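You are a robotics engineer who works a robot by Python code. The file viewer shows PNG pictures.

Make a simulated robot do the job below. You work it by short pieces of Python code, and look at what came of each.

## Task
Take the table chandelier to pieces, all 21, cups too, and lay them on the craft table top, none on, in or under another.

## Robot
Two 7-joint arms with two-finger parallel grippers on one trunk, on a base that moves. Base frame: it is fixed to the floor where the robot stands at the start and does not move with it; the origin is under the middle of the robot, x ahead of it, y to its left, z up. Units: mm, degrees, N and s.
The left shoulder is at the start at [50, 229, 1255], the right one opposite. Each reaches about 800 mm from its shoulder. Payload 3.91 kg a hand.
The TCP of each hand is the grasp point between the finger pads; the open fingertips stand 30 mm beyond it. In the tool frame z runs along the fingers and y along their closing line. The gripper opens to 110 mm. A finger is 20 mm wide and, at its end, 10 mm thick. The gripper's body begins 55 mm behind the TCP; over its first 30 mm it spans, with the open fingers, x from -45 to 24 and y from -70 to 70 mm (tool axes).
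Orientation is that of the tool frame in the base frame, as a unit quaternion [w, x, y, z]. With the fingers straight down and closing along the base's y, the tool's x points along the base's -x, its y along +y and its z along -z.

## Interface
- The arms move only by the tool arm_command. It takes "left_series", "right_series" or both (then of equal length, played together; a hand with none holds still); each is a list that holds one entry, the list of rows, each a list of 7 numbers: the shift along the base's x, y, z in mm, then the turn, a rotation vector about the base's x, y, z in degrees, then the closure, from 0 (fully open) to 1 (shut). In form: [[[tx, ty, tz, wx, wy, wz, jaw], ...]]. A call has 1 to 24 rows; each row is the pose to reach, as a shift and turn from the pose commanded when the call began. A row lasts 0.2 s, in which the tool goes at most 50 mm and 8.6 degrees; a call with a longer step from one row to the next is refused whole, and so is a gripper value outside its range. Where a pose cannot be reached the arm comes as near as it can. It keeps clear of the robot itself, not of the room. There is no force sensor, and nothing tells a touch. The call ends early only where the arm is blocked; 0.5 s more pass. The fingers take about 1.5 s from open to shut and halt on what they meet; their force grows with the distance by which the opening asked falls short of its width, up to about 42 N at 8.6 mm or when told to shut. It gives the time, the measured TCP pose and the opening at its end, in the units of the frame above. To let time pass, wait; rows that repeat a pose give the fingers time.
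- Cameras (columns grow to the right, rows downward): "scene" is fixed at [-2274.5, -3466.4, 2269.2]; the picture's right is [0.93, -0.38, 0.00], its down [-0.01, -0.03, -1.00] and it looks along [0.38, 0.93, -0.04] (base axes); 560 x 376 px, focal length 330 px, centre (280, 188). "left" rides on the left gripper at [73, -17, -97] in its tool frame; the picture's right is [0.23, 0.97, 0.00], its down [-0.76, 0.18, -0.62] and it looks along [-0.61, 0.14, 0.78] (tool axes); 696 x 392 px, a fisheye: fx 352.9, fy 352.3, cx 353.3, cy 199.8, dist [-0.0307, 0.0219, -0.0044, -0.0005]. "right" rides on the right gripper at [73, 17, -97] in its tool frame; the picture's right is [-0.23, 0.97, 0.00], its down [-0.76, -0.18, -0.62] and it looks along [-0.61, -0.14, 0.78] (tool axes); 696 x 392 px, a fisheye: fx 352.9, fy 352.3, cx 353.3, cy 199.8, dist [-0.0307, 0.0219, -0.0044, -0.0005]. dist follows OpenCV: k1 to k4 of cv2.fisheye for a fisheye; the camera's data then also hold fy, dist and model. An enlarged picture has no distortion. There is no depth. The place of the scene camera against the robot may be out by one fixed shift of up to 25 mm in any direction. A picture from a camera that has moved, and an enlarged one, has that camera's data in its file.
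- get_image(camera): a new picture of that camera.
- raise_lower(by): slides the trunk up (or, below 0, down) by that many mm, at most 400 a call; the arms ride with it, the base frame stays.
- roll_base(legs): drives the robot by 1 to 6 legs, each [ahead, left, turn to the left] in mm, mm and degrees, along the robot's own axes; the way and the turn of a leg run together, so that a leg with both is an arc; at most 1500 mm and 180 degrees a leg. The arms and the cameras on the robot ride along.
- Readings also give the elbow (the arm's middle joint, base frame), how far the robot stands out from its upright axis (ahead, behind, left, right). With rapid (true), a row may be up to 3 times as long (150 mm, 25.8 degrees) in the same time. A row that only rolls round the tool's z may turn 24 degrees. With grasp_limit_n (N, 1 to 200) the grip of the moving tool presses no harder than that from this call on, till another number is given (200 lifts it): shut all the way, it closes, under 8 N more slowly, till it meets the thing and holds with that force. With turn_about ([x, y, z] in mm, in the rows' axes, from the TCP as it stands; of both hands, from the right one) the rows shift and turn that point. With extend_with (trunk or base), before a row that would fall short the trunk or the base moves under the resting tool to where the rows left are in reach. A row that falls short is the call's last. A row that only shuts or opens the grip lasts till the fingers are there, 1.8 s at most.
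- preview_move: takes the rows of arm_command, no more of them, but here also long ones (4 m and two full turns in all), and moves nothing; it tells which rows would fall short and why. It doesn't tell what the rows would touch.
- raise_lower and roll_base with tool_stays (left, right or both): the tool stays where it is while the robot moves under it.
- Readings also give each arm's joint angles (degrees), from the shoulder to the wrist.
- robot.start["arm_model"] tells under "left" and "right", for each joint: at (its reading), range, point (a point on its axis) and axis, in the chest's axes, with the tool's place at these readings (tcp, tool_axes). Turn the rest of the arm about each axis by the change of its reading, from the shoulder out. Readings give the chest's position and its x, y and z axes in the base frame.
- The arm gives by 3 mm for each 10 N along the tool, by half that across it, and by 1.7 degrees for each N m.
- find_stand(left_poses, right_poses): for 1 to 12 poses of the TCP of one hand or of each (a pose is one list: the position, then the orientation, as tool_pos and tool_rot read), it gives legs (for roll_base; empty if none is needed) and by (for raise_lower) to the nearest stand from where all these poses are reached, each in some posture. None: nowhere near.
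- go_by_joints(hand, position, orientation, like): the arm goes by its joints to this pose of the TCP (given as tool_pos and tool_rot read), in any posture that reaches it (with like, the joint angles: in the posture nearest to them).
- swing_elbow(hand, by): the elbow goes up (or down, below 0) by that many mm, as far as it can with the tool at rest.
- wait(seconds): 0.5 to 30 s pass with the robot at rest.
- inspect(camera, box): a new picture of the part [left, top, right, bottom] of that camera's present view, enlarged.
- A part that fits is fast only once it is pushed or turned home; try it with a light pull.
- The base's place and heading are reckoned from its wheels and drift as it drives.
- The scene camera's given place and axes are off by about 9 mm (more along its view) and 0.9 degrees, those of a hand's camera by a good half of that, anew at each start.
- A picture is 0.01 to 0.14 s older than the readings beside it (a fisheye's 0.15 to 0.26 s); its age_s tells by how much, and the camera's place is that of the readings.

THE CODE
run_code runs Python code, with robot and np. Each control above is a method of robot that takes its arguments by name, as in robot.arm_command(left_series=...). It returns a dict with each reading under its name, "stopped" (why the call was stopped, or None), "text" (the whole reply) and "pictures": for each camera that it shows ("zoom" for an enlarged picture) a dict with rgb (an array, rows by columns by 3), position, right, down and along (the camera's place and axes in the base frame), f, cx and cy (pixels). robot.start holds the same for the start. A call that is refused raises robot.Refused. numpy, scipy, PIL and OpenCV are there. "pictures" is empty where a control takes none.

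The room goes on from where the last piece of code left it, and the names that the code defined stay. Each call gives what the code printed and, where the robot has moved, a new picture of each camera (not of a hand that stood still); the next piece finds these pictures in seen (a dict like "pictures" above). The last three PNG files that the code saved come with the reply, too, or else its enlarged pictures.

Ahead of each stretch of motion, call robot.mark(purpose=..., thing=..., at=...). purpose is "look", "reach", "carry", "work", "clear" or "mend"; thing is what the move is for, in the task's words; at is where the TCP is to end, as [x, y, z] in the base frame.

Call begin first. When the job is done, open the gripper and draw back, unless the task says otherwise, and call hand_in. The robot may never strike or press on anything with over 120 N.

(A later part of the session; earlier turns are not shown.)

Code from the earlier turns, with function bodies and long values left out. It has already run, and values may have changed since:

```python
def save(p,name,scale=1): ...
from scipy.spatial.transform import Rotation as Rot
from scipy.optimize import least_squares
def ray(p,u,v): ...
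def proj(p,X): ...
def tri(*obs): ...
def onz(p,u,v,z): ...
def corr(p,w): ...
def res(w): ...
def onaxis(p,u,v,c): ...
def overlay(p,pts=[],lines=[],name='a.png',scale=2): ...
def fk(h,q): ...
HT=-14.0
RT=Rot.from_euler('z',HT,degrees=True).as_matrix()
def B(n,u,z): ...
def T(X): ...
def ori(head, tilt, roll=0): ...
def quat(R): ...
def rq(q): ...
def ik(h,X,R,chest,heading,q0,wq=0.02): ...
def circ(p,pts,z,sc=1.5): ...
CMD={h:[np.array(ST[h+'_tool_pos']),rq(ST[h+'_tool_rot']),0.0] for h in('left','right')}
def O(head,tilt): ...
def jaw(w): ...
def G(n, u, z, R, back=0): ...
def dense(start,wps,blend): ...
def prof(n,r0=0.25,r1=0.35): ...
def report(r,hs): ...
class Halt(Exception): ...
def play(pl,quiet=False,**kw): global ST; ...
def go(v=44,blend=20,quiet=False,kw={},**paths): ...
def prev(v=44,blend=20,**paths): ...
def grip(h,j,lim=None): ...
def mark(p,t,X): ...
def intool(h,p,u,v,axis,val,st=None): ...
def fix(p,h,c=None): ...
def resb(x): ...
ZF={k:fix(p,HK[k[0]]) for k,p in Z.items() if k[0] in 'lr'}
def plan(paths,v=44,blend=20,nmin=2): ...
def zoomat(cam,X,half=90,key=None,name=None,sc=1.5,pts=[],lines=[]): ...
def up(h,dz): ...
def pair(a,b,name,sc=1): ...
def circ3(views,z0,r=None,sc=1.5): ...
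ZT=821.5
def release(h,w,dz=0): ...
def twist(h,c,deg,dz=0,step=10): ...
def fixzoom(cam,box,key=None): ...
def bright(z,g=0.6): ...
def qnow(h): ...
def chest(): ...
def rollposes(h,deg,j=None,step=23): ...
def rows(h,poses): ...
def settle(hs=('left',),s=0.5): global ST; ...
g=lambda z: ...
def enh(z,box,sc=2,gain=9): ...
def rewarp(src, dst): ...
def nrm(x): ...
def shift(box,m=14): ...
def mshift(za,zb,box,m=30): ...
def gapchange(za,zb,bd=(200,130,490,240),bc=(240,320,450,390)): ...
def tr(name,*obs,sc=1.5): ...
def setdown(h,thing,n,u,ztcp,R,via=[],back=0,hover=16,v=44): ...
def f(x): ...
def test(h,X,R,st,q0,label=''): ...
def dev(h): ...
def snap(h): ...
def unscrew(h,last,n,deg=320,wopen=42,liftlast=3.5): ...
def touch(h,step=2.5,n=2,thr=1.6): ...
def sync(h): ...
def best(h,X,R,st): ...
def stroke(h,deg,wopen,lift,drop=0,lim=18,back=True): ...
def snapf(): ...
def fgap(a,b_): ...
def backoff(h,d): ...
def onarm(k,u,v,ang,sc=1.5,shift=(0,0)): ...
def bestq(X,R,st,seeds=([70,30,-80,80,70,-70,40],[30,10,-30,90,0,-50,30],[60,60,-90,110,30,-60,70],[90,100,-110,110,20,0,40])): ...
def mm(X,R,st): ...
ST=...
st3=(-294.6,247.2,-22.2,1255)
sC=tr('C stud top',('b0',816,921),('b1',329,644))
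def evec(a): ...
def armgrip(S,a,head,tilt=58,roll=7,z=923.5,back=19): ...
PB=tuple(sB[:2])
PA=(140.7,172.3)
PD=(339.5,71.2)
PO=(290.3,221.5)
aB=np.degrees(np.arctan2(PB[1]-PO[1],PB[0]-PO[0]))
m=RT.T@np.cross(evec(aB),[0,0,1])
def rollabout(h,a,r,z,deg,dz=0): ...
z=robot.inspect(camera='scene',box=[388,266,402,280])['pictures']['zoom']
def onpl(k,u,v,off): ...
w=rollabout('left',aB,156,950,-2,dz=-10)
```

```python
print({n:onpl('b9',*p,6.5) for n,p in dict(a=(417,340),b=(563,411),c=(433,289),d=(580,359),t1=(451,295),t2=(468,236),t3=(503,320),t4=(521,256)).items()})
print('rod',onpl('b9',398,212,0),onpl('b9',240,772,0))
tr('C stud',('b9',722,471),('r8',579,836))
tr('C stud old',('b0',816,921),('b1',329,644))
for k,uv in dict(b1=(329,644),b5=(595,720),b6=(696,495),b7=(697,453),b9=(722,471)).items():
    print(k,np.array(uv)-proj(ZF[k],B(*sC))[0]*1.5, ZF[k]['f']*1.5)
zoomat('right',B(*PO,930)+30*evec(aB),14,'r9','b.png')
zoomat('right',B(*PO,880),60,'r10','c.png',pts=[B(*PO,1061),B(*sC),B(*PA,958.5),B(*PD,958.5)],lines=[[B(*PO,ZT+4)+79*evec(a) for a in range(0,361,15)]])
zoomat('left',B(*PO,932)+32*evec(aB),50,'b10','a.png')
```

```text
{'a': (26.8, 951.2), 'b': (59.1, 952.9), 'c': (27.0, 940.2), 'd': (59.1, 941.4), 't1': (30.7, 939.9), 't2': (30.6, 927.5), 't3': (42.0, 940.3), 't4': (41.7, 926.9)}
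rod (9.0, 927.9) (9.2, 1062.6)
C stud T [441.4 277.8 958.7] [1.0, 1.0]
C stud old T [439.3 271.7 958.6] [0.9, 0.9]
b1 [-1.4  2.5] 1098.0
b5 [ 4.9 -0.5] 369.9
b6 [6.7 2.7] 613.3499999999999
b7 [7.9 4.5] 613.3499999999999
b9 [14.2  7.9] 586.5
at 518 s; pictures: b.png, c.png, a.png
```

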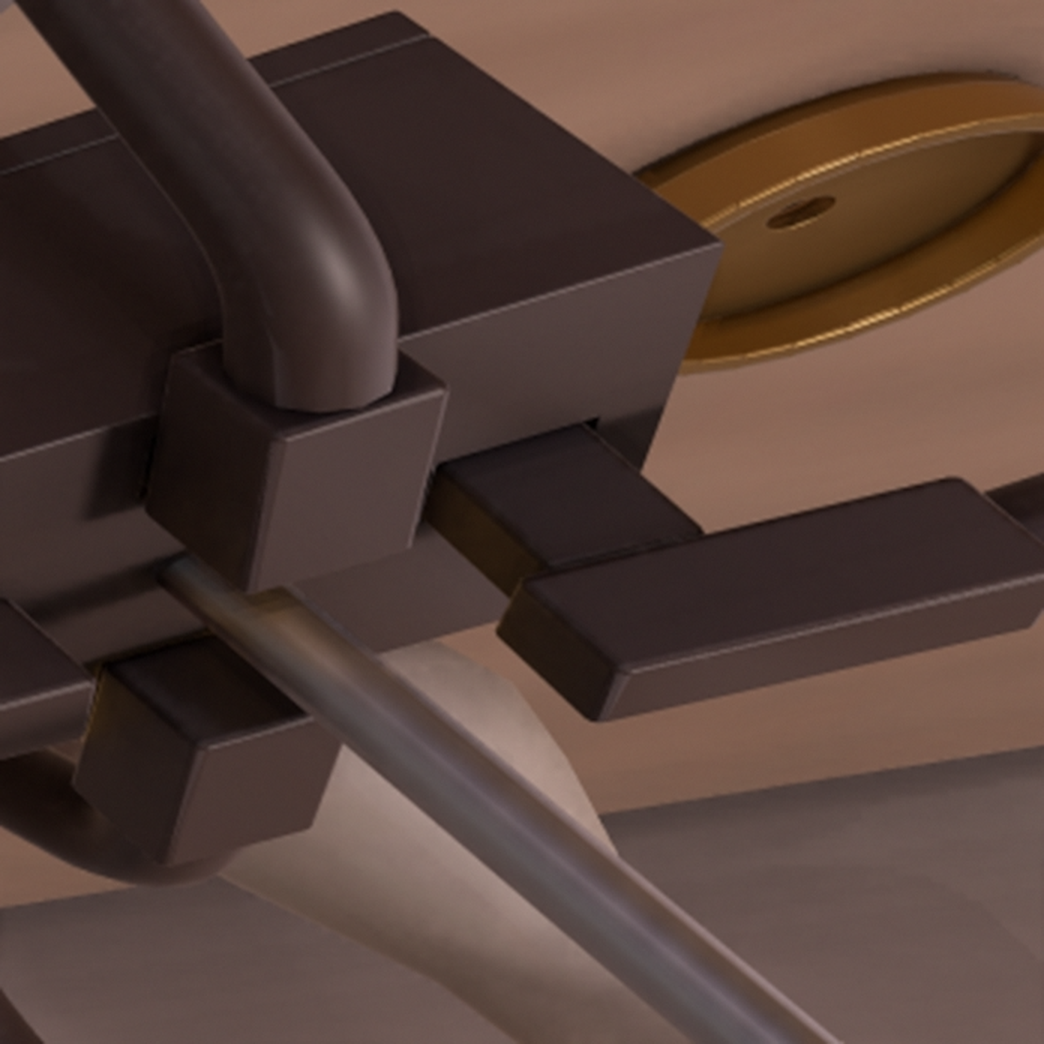

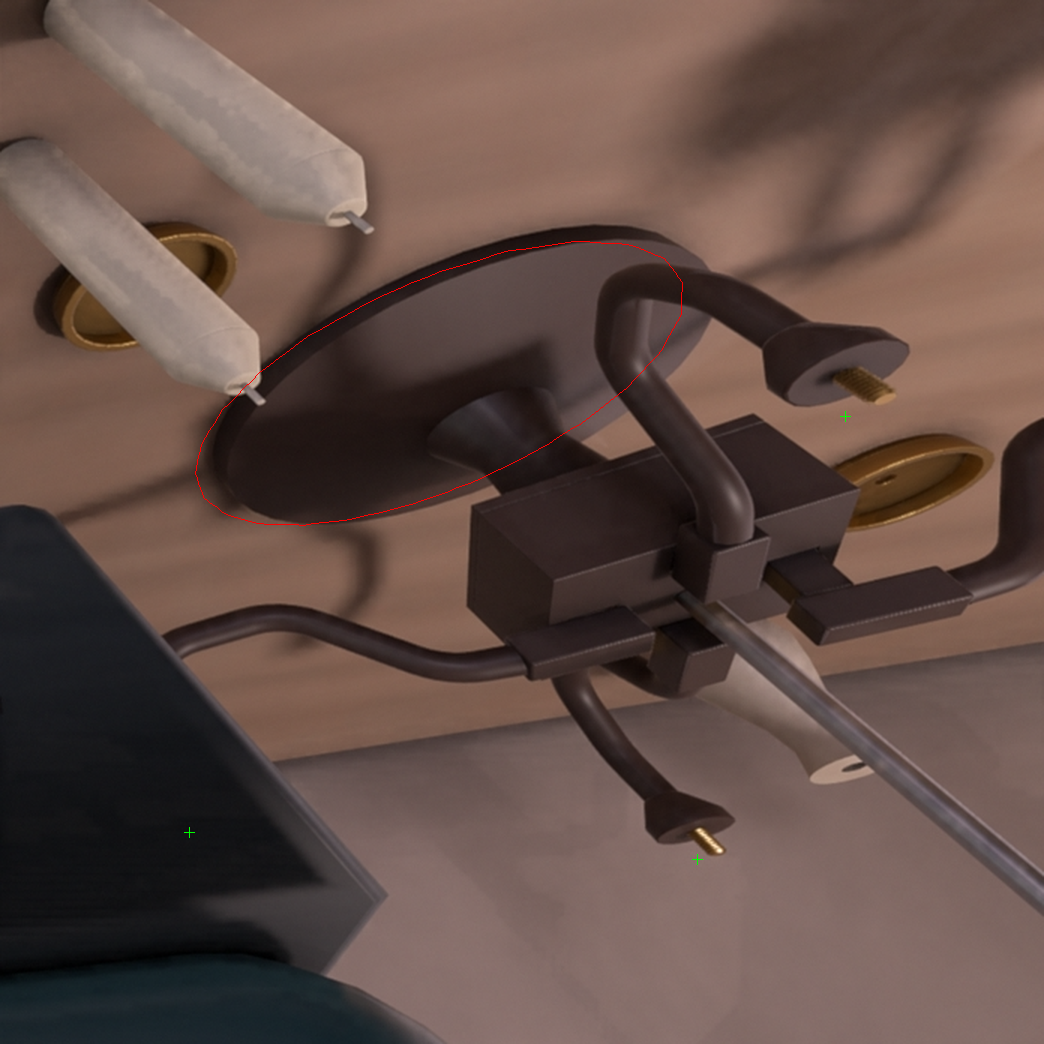

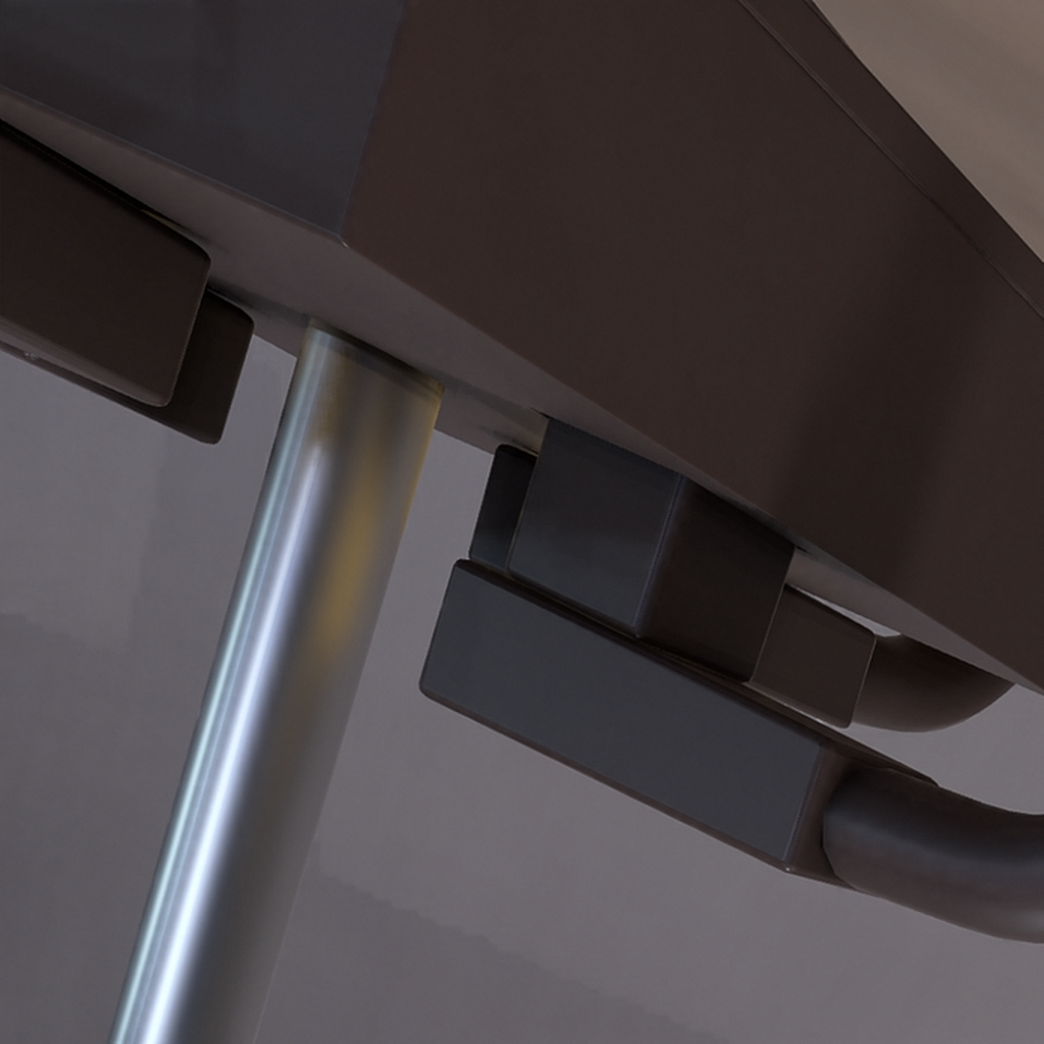

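```python
V=tr('vase top',('b1',750,572),('r8',780,710))
for k,uv in dict(b1=(750,572),b6=(961,478),b7=(966,471),b9=(979,481)).items():
    print(k,(np.array(uv)-proj(ZF[k],B(*V))[0]*1.5))
def dirr(k,u,v): return RT.T@ray(ZF[k],u/1.5,v/1.5)[1]
for nm,a,b in [('hub corner',(789,311),(858,489)),('dish hole',(826,290),(884,482)),('A stud',(824,178),(884,397)),('C stud',(579,836),(718,851))]:
    print(nm,(dirr('r10',*b)-dirr('r8',*a))*650)
for nm,a,b in [('hub corner',(789,311),(721,244)),('dish hole',(826,290),(800,212))]:
    print(nm,(dirr('r9',*b)-dirr('r8',*a))*650)
p=seen['right'] if 'right' in seen else None
print(ST['robot x, y, heading'],ST['chest position'],ST['right_tool_pos'],ST['right_tool_rot'])
print(ZF['r8']['position'],ZF['r10']['position'])
```

```text
vase top T [527.8 411.6 901.6] [0.1, 0.1]
b1 [-0.1 -0.2]
b6 [ 2.2 -1.7]
b7 [ 1.5 -1.6]
b9 [4.  1.4]
hub corner [-1.2  0.4 -1.7]
dish hole [ 0.1 -0.2 -0.1]
A stud [-1.6  0.6 -1.6]
C stud [-1.1  1.1 -1. ]
hub corner [-1.2  0.5 -1.4]
dish hole [-0.5  0.2 -0.6]
[195.4, 129.1, -36.2] [195.5, 128.1, 1255.1] [225.8, -361.4, 1089.9] [0.042, 0.168, 0.985, -0.011]
[ 158.  -315.3 1177.2] [ 157.  -314.1 1177.4]
at 518 s; pictures: none, as the robot has not moved
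```

```python
PO=(288.5,227.0)
w=rollabout('left',aB,156,945,3,dz=-7)
w=(w[0]+2.5*evec(aB),w[1])
go(left=[w],v=6);settle()
zoomat('left',B(PB[0]+25,PB[1]-60,942),170,'b11','a.png')
```

```text
left T [224.2 374.8 947.3] dev [1.2 2.3 0. ] [ 1.  -0.2  0.6] w 13.4 q [  70.   60. -116.  125.   -6.  -87.  137.] elb [  80.  624. 1186.] t 519.3
left T [224.5 374.9 947.1] dev [ 1.4  2.5 -0.2] [ 0.9 -0.   0.4] w 13.4 q [  70.   61. -116.  125.   -6.  -86.  137.] elb [  78.  623. 1190.] t 519.8
at 520 s; pictures: scene, left, a.png
```

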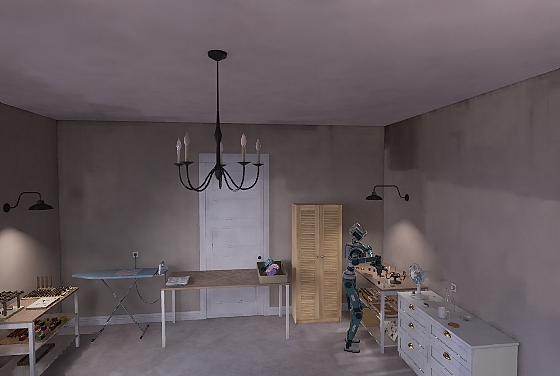

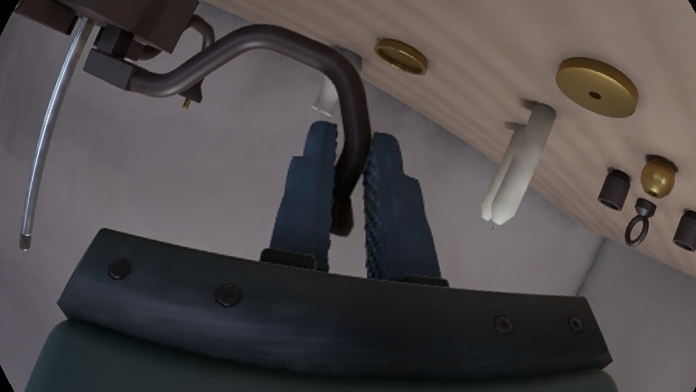

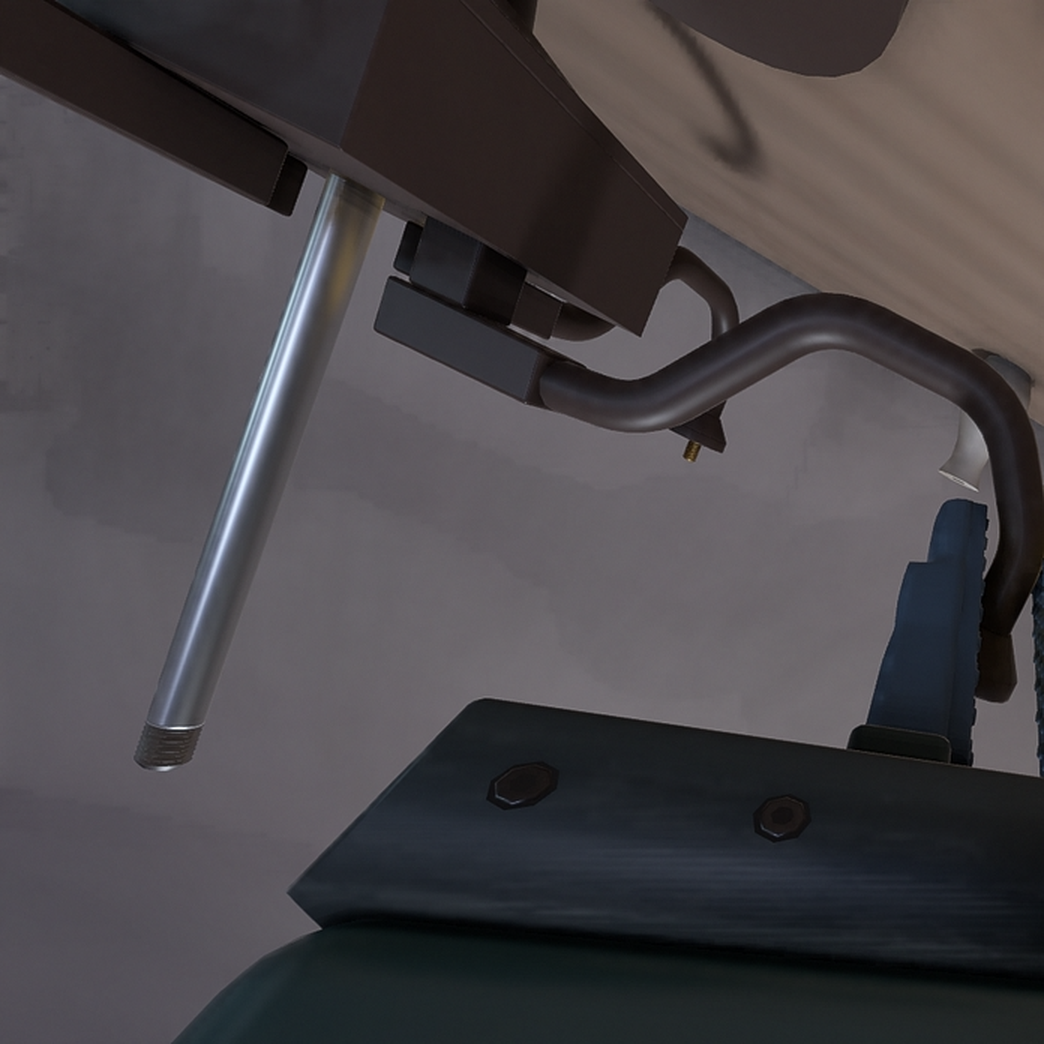

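```python
print({n:onpl('b11',*p,6.5) for n,p in dict(a=(374,328),b=(525,402),c=(391,277),d=(542,350),t1=(408,281),t2=(428,216),t3=(463,307),t4=(484,241)).items()})
print('rod',onpl('b11',356,188,0),onpl('b11',162,762,0))
zoomat('right',B(*PO,930)+30*evec(aB),14,'r11','b.png')
zoomat('left',B(*PO,932)+30*evec(aB),50,'b12','a.png')
```

```text
{'a': (23.0, 950.7), 'b': (54.5, 950.9), 'c': (22.8, 940.2), 'd': (54.0, 940.1), 't1': (26.0, 939.5), 't2': (25.5, 926.5), 't3': (37.2, 939.3), 't4': (36.7, 926.0)}
rod (4.2, 927.3) (4.5, 1060.2)
at 520 s; pictures: b.png, a.png
```

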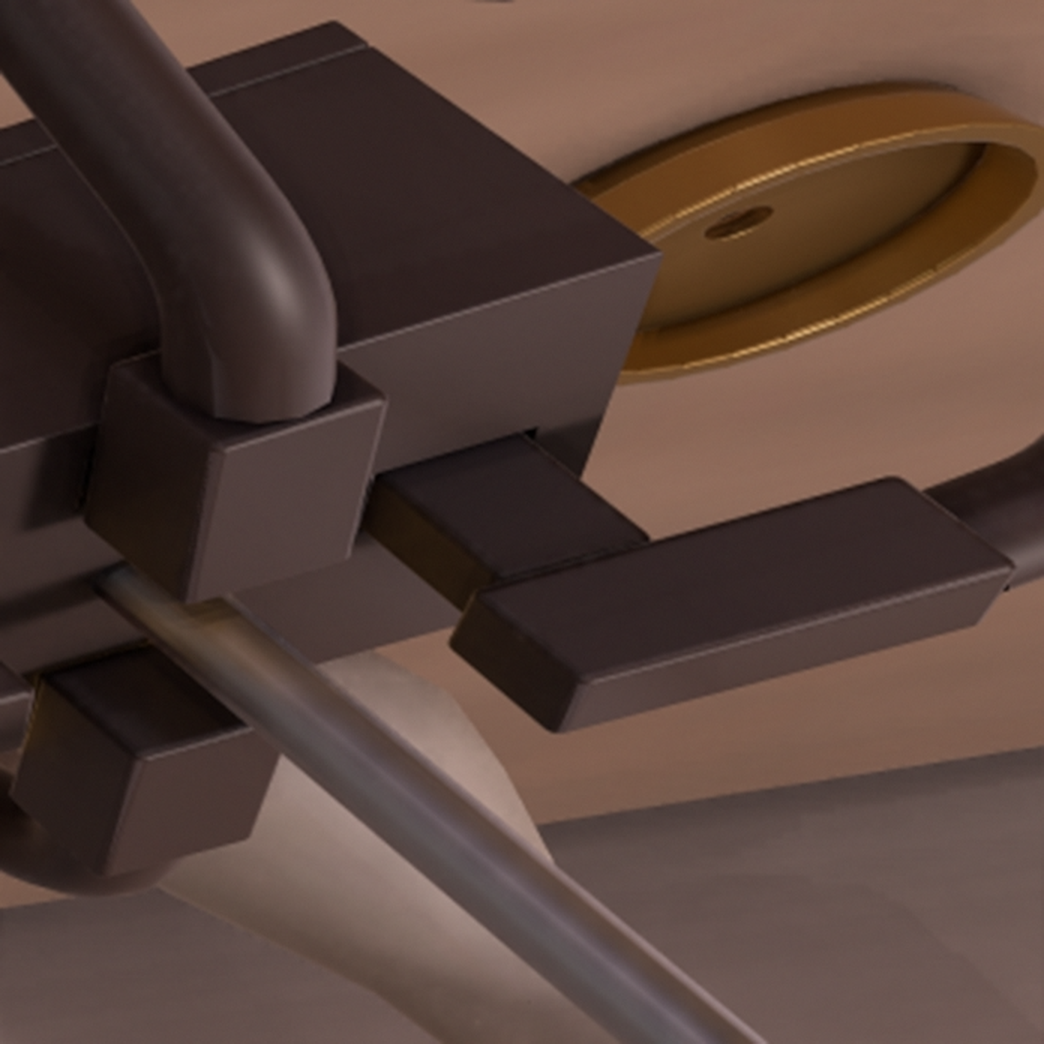

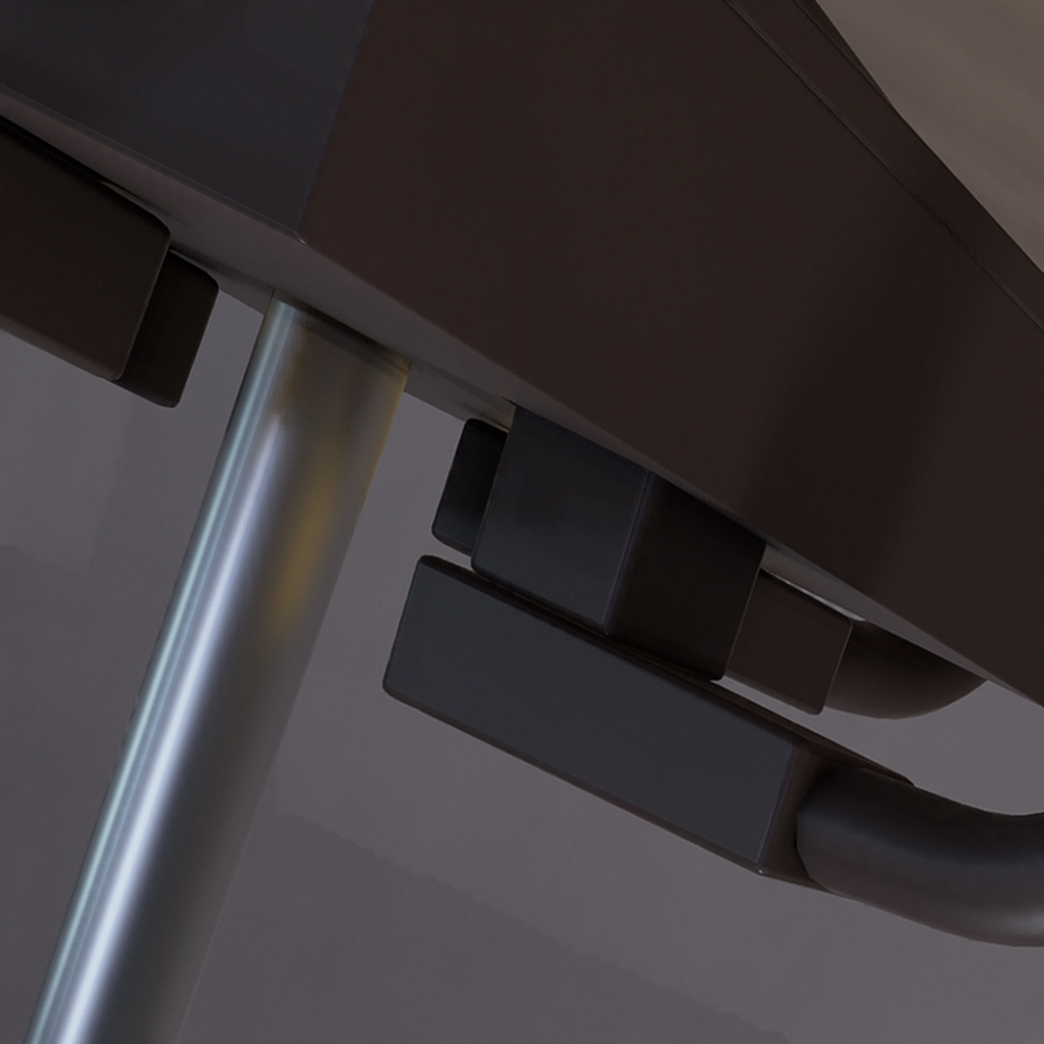

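```python
def fitbar(obs,x0=None):
    # model coords: x radial (0 = inner end), y lateral (+ = toward the cameras), z up (0 = underside)
    def pts(x):
        L,H,Wd=x[6:9];return lambda i,j,k:np.array([i*L,(0.5 if j else -0.5)*Wd,k*H])
    def f(x):
        R=Rot.from_euler('ZYX',[HT+x[3],-x[4],x[5]],degrees=True);o=B(*x[:3]);P=pts(x);out=[]
        for k,c,uv in obs:
            off=x[9:11] if k[0]=='r' else np.zeros(2)
            out+=list((proj(ZF[k],o+R.apply(P(*c)))[0]*1.5+off-uv))
        return np.r_[out,x[9:11]*0.01]
    s=least_squares(f,[282,245,940,108,0,0,32,11,14,0,0]);J=s.jac
    return s.x,np.abs(s.fun).max(),np.sqrt(np.diag(np.linalg.inv(J.T@J)))*2
obs=[('b12',(0,1,1),(383,690)),('b12',(1,1,1),(760,874)),('b12',(0,1,0),(424,554)),('b12',(1,1,0),(797,742)),('b12',(1,0,0),(914,783)),
('r11',(0,1,0),(481,594)),('r11',(0,1,1),(580,682)),('r11',(1,1,1),(1014,565)),('r11',(1,1,0),(897,476)),('r11',(0,0,1),(556,734)),('r11',(0,0,0),(449,642)),('r11',(1,0,1),(973,625))]
print(fitbar(obs))
tr('hub corner AB top',('b12',299,238),('r11',660,252))
```

```text
(array([282.8, 247.5, 939.7, 108.5,   0.3,   3.7,  31.7,  11. ,  13.1, -30.3,  -1.7]), np.float64(4.3938539846571985), array([ 2.2,  1.1,  0.1,  0.4,  0.2,  0.4,  0.3,  0.1,  0.3, 23.5, 14.7]))
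hub corner AB top T [240.9 254.2 925.2] [0.9, 0.9]
at 520 s; pictures: none, as the robot has not moved
```

```python
def leanabout(h,a,z,deg,p=None,R=None):
    e=evec(a);c=B(*PO,z);Rr=Rot.from_rotvec(e*np.radians(deg))
    p=CMD[h][0] if p is None else p;R=CMD[h][1] if R is None else R
    return (c+Rr.apply(p-c),Rr*R)
PO=(289.5,229.0)
d=dev('left');d[2]=0
w=leanabout('left',aB,928,-4,p=CMD['left'][0]+d)
mark('work','arm',w[0]+[0,0,8])
go(left=[w,(w[0]+[0,0,8],)],v=6,blend=2);settle()
zoomat('right',B(*PO,930)+30*evec(aB),14,'r12','b.png')
zoomat('left',B(*PO,937)+30*evec(aB),50,'b13','a.png')
```

```text
left T [224.5 375.5 955. ] dev [1.2 0.9 0.9] [0.4 0.1 0.5] w 13.3 q [  71.   60. -119.  126.   -9.  -89.  138.] elb [  84.  620. 1190.] t 521.5
left T [224.5 375.5 955.2] dev [1.2 0.9 1.1] [0.4 0.1 0.5] w 13.3 q [  71.   60. -119.  126.   -9.  -89.  138.] elb [  84.  620. 1190.] t 522.0
at 522 s; pictures: scene, left, b.png, a.png
```

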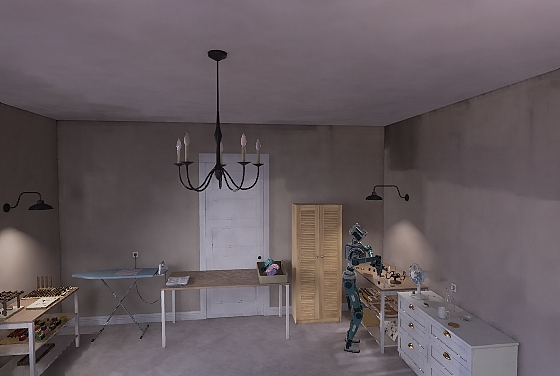

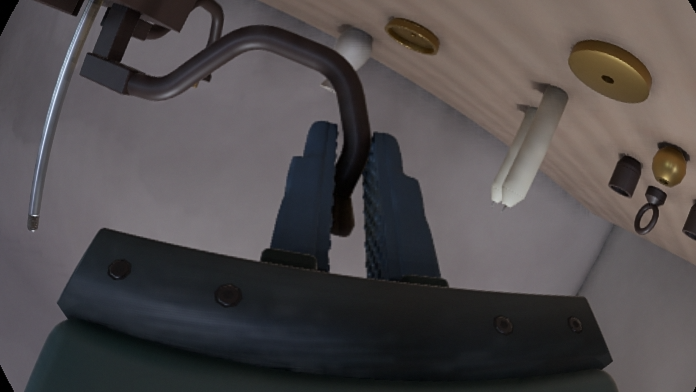

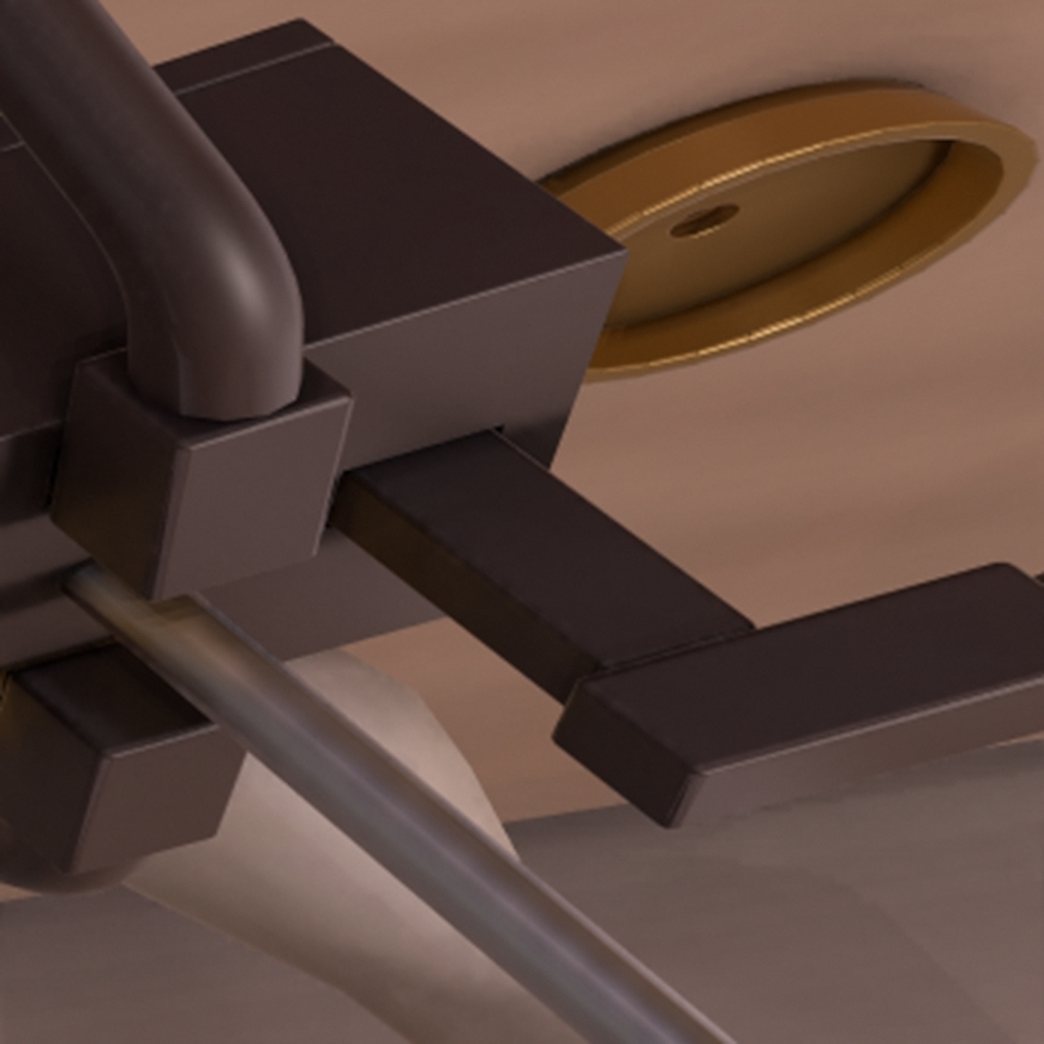

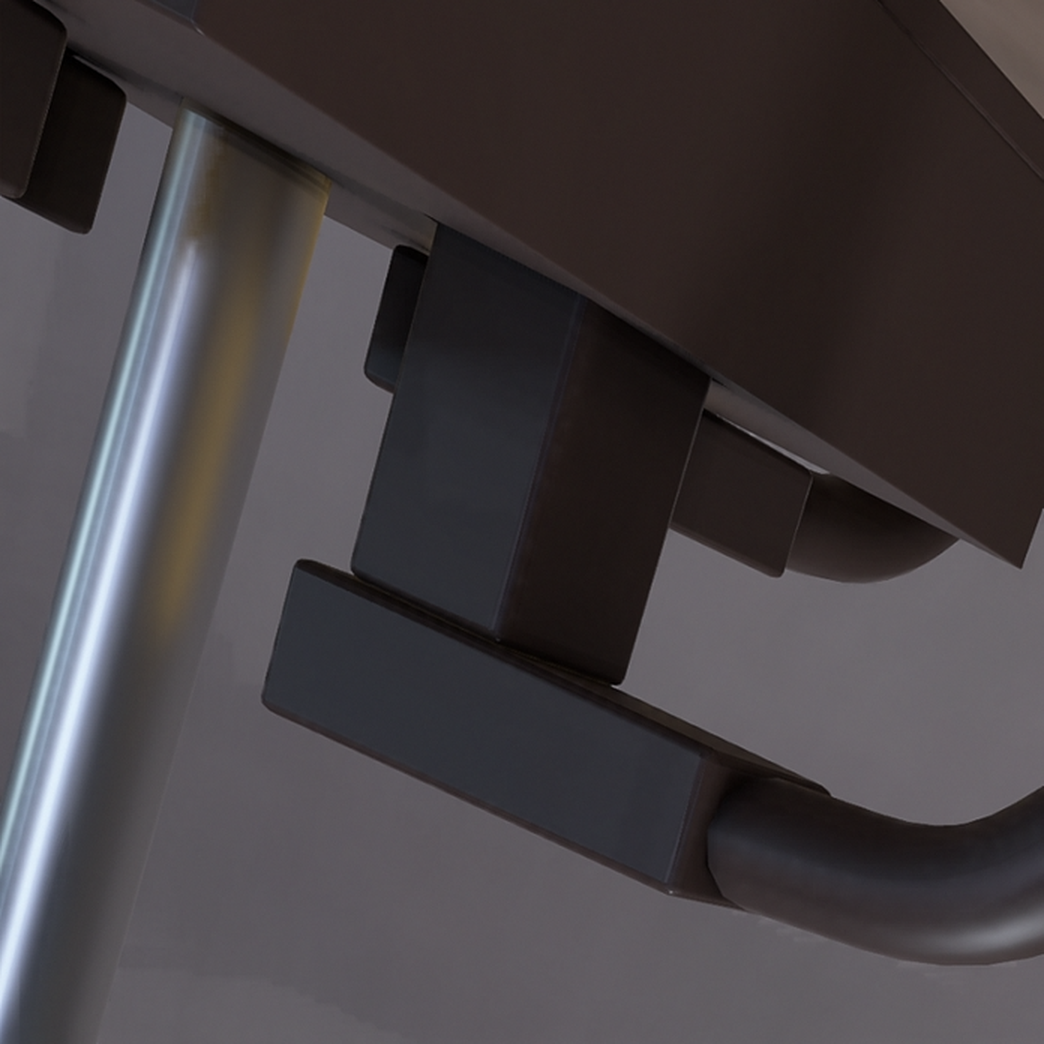

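```python
mark('work','arm',up('left',20))
go(left=[(up('left',20),)],v=10);settle()
zoomat('right',B(*PO,960)+60*evec(aB),40,'r13','b.png')
zoomat('left',B(*PO,960)+85*evec(aB),150,'b14','a.png')
```

```text
left T [222.9 374.6 974. ] dev [-0.3  0.  -0.1] [0.  0.3 0. ] w 13.2 q [  73.   62. -118.  129.   -8.  -89.  136.] elb [  77.  628. 1198.] t 523.0
left T [223.2 374.7 973.6] dev [-0.   0.2 -0.5] [0.  0.3 0. ] w 13.2 q [  73.   62. -118.  129.   -8.  -89.  136.] elb [  77.  628. 1198.] t 523.5
at 523 s; pictures: scene, left, b.png, a.png
```

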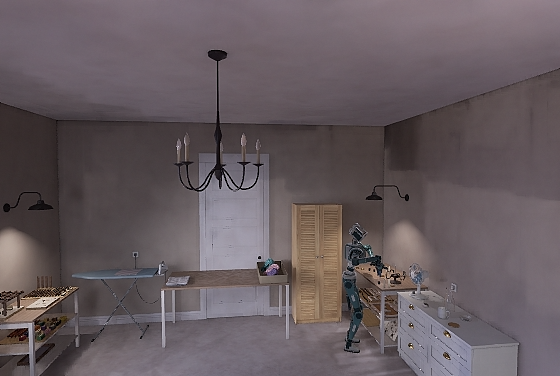

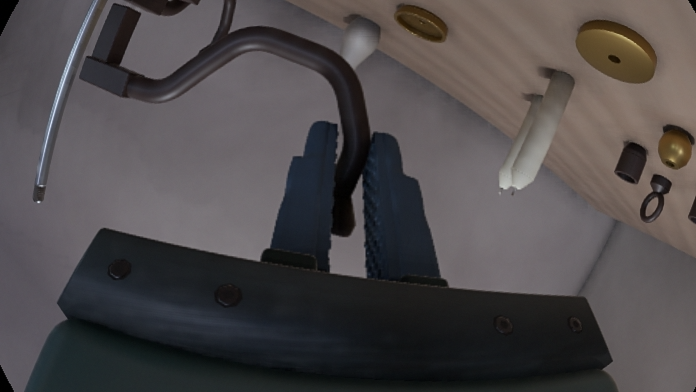

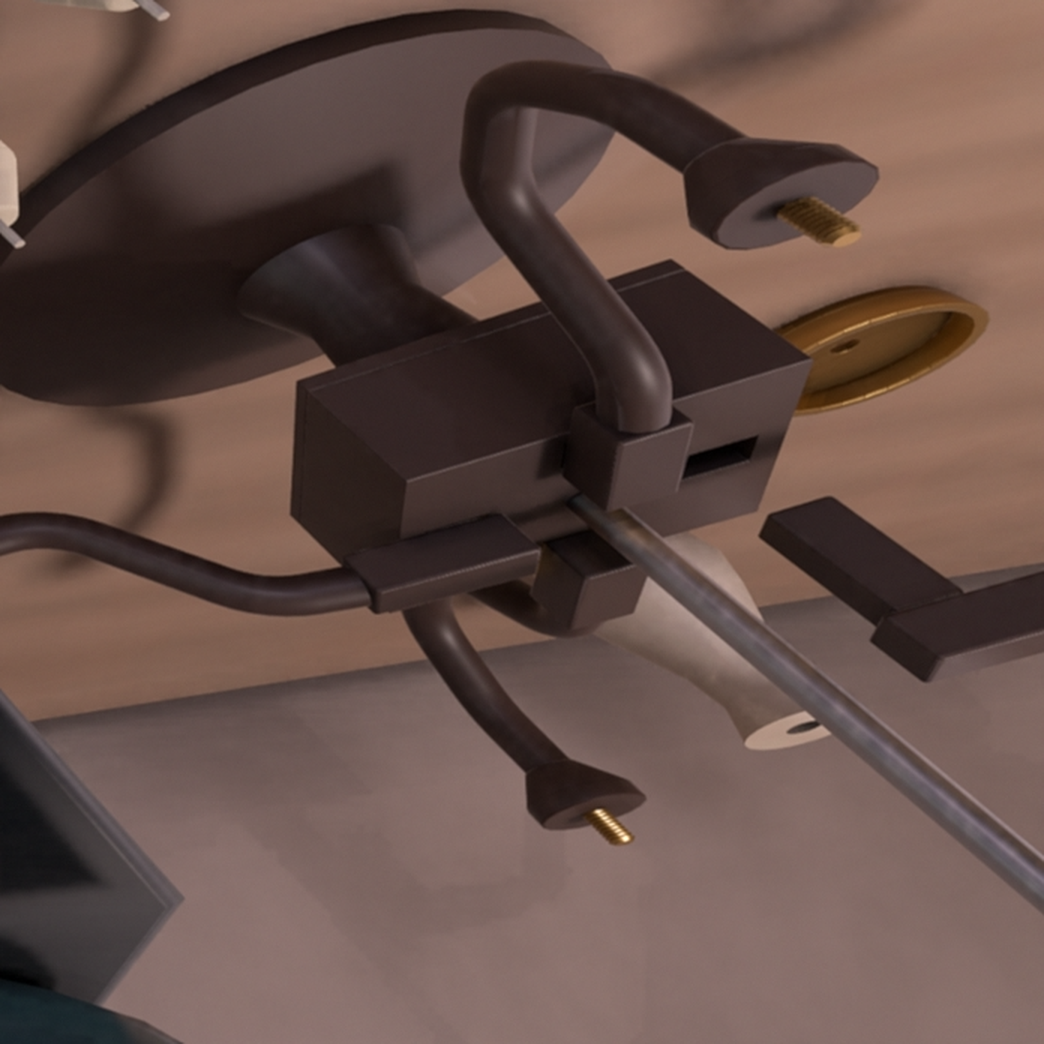

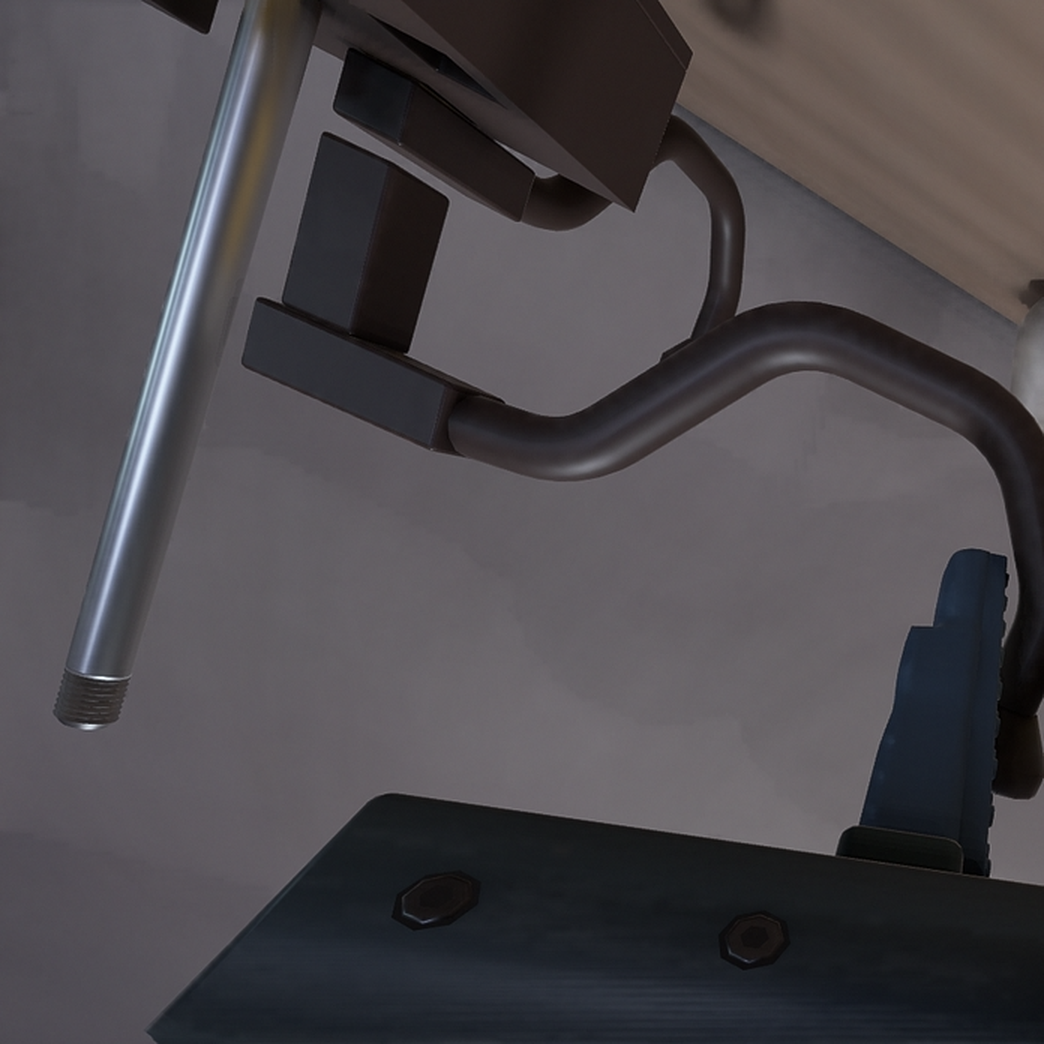

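```python
BARP=lambda i,j,k:np.array([i*31.7,(6.55 if j else -6.55),k*11.])     # j=1: +y = z x e
def fitarm(obs,x0,free=0):
    def f(x):
        R=Rot.from_euler('ZYX',[HT+x[3],-x[4],x[5]],degrees=True);o=B(*x[:3]);out=[]
        for k,P,uv in obs:
            P=np.array(P(x) if callable(P) else P,float);off=x[6:8] if k[0]=='r' else np.zeros(2)
            out+=list(proj(ZF[k],o+R.apply(P))[0]*1.5+off-uv)
        return np.r_[out,x[6:8]*0.05,(x[8:]-np.array(x0[8:]))*0.01]
    s=least_squares(f,x0);x=s.x
    print('fit',x.round(1),'res',np.abs(s.fun).max().round(1),'sd',(np.sqrt(np.diag(np.linalg.inv(s.jac.T@s.jac)))*2).round(1))
    return B(*x[:3]),Rot.from_euler('ZYX',[HT+x[3],-x[4],x[5]],degrees=True),x
TEN=lambda i,j:(lambda x:[x[9]+i*11,(x[10] if j else -x[10]),-x[8]])
obs=[('b14',BARP(0,1,1),(241,366)),('b14',BARP(1,1,1),(432,450)),('b14',BARP(0,1,0),(258,296)),('b14',BARP(1,1,0),(450,387)),('b14',BARP(1,0,0),(503,401)),
('b14',TEN(0,1),(324,131)),('b14',TEN(1,1),(390,162)),('b14',TEN(1,0),(449,198)),
('r13',TEN(0,1),(773,514)),('r13',TEN(1,1),(832,496)),('r13',TEN(0,0),(760,537)),('r13',BARP(0,1,0),(884,617)),('r13',BARP(0,1,1),(937,656)),('r13',BARP(0,0,1),(928,682)),('r13',BARP(0,0,0),(870,640))]
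oA,RA,x=fitarm(obs,[282,247,970,108,0,0,0,0,28,3.5,6])
# centreline in the arm's own axes
Rr=Rot.from_euler('y',-2.3,degrees=True)
CL=np.array([Rr.apply([r-17.5,0,z-927.5]) for r,z in [(49,932),(62,930.5),(70,925),(82,910),(94,895),(101,891.3),(129,890.3),(140,896),(148,904),(156,917.5),(157,935),(157.2,949),(157.3,958)]])
print(CL.round(1))
zoomat('left',B(*PO,955)+105*evec(aB),175,'b15','a.png',lines=[oA+RA.apply(CL)])
zoomat('right',B(*PO,960)+110*evec(aB),45,'r14','b.png',lines=[oA+RA.apply(CL)])
```

```text
fit [279.  246.8 971.9 107.1  -2.    1.1 -14.6   8.2  27.7   3.    5.8] res 4.0 sd [1.4 0.8 0.2 0.8 0.4 0.4 7.8 4.2 0.3 0.3 0.2]
[[ 31.3   0.    5.8]
 [ 44.3   0.    4.8]
 [ 52.6   0.   -0.4]
 [ 65.2   0.  -14.9]
 [ 77.7   0.  -29.4]
 [ 84.9   0.  -32.8]
 [112.9   0.  -32.7]
 [123.7   0.  -26.6]
 [131.3   0.  -18.2]
 [138.8   0.   -4.4]
 [139.1   0.   13.1]
 [138.7   0.   27.1]
 [138.5   0.   36.1]]
at 523 s; pictures: a.png, b.png
```

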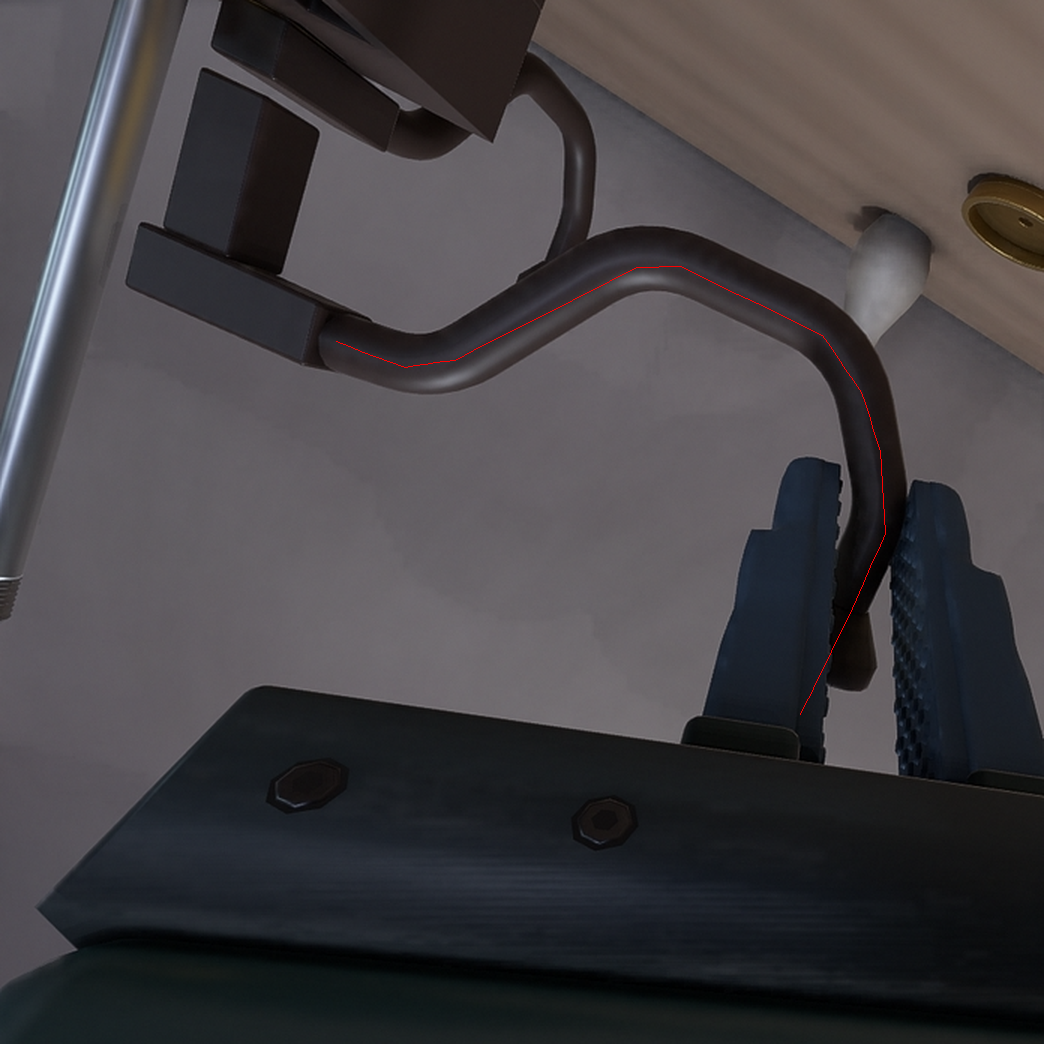

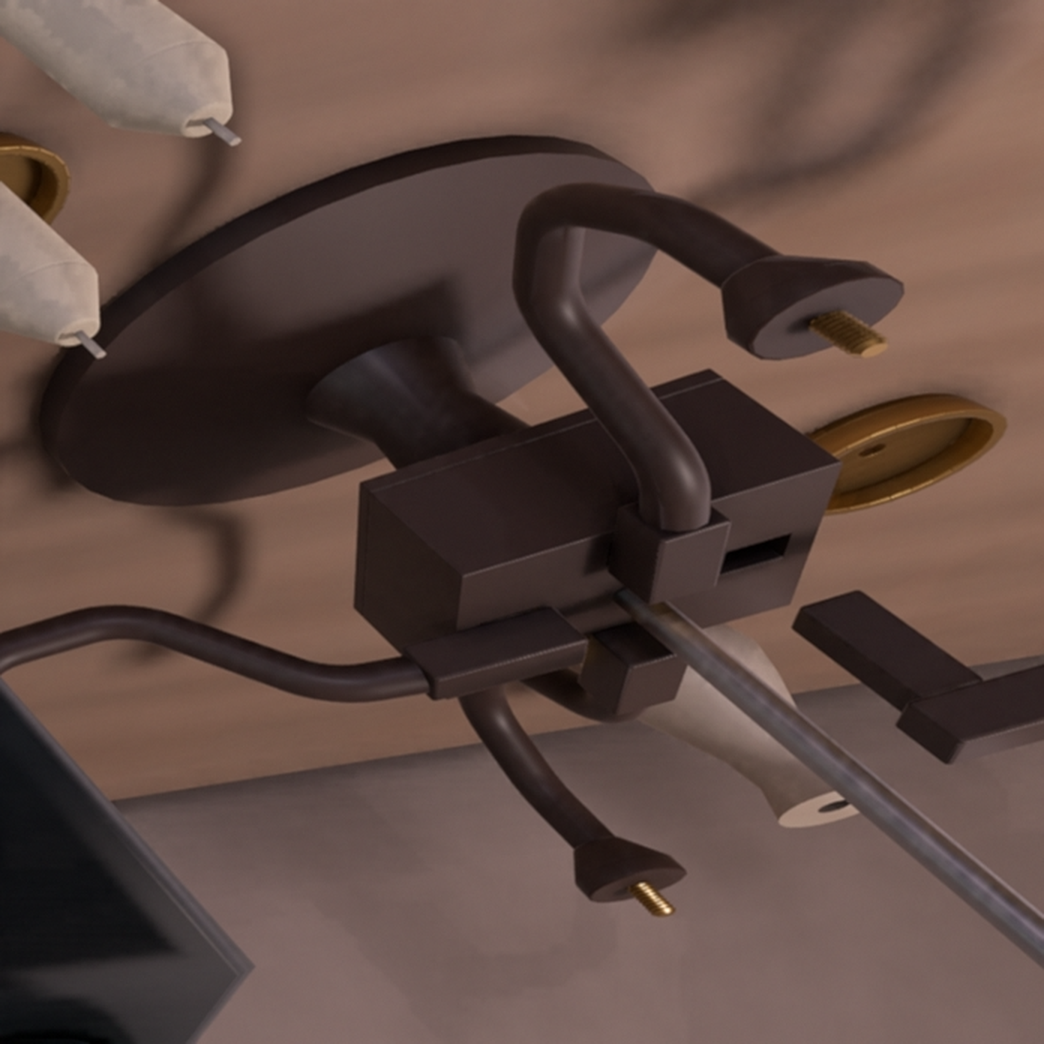

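```python
def inhand(o,R):
    P0=np.array(ST['left_tool_pos']);R0=rq(ST['left_tool_rot']);return R0.inv().apply(o-P0),R0.inv()*R
GP=np.array([138.0,0,1.5])
def flatpose(ih,n,u,updir,side,gap=1.0,w=13.5):
    # side=+1: the arm's +y goes up; updir: table direction of the stud; (n,u): the gripped point
    zz=evec(updir)*np.cos(np.radians(6))+np.array([0,0,np.sin(np.radians(6))])
    yy=side*(np.array([0,0,np.cos(np.radians(6))])-evec(updir)*np.sin(np.radians(6)))
    Ra=Rot.from_matrix(np.array([np.cross(yy,zz),yy,zz]).T)
    Rt=Ra*ih[1].inv();o=B(n,u,ZT+9.4)-Ra.apply(GP);X=o-Rt.apply(ih[0])
    tips=np.array([X+Rt.apply([a,b,30]) for a in(-10,10) for b in(-w/2-16,w/2+16)])
    lift=max(0,ZT+gap-tips[:,2].min());X=X+[0,0,lift]
    print('grip point in tool',(ih[0]+ih[1].apply(GP)).round(1),'drop',round(lift,1),'tips',(tips[:,2]+lift-ZT).round(1),'toolz',RT.T@Rt.apply([0,0,1]))
    F=np.array([T(o+Ra.apply(p)) for p in list(CL)+[[0,0,11],[3,0,-28]]]);print('footprint',F.min(0).round(0),F.max(0).round(0))
    return X,Rt
ihB=inhand(oA,RA)
XL,RL=flatpose(ihB,155,690,0,+1)
from scipy.spatial.transform import Slerp
def mid(Ra,Rb,s): return Slerp([0,1],Rot.concatenate([Ra,Rb]))(s)
R0=CMD['left'][1]
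pathL=[(B(215,415,990),mid(R0,RL,0.12)),(B(180,560,985),mid(R0,RL,0.65)),(XL+[0,0,75],RL),(XL+[0,0,14],)]
r=prev(left=pathL,blend=30)
q=qnow('left')
for i,p in enumerate(plan({'left':pathL},blend=30)['left']):
    q=test('left',p[0],p[1],st3,q,str(T(p[0]).round(0)))
```

```text
grip point in tool [-2.9  2.3 16. ] drop 9.8 tips [ 7.2  1.  14.3  8.1] toolz [-0.3 -0.2 -0.9]
footprint [121. 552. 827.] [189. 691. 835.]
17 every row is in reach
[222. 382. 977.] [  74.   64. -118.  130.   -7.  -87.  135.] err 0.0 margin 14 (j4) elb [  72.  638. 1204.]
[219. 396. 983.] [  76.   69. -117.  132.   -3.  -82.  132.] err 0.0 margin 12 (j4) elb [  56.  658. 1215.]
[215. 416. 988.] [  79.   77. -117.  135.    3.  -75.  127.] err 0.0 margin 9 (j4) elb [  29.  684. 1229.]
[209. 440. 989.] [  81.   85. -115.  135.   12.  -66.  118.] err 0.0 margin 9 (j4) elb [  -5.  708. 1240.]
[203. 464. 988.] [  83.   92. -113.  134.   25.  -58.  106.] err 0.0 margin 10 (j4) elb [ -38.  725. 1246.]
[197. 488. 987.] [  84.   97. -109.  132.   41.  -54.   91.] err 0.0 margin 12 (j4) elb [ -64.  735. 1251.]
[191. 513. 987.] [  85.  101. -107.  128.   57.  -53.   76.] err 0.0 margin 16 (j4) elb [ -83.  741. 1253.]
[186. 537. 986.] [  85.  103. -105.  123.   72.  -56.   62.] err 0.0 margin 21 (j4) elb [ -94.  743. 1254.]
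[180. 563. 982.] [  86.  104. -104.  117.   83.  -60.   50.] err 0.0 margin 27 (j4) elb [ -97.  744. 1254.]
[174. 594. 971.] [  86.  103. -105.  109.   92.  -65.   39.] err 0.0 margin 35 (j4) elb [ -95.  744. 1254.]
[169. 628. 958.] [  85.  101. -106.   99.  100.  -70.   29.] err 0.0 margin 41 (j3) elb [ -85.  741. 1253.]
[163. 660. 944.] [  84.   98. -109.   89.  105.  -75.   20.] err 0.0 margin 38 (j3) elb [ -68.  737. 1251.]
[159. 683. 930.] [  82.   94. -111.   80.  110.  -78.   13.] err 0.0 margin 36 (j3) elb [ -50.  730. 1249.]
[158. 690. 910.] [  80.   91. -114.   75.  113.  -76.    9.] err 0.0 margin 33 (j3) elb [ -35.  724. 1245.]
[158. 691. 890.] [  77.   89. -116.   73.  116.  -73.    7.] err 0.0 margin 31 (j3) elb [ -24.  719. 1241.]
[158. 691. 877.] [  76.   87. -117.   71.  118.  -70.    6.] err 0.0 margin 30 (j3) elb [ -17.  715. 1238.]
[158. 691. 871.] [  75.   86. -118.   70.  119.  -69.    5.] err 0.0 margin 29 (j3) elb [ -13.  713. 1236.]
at 523 s; pictures: scene
```

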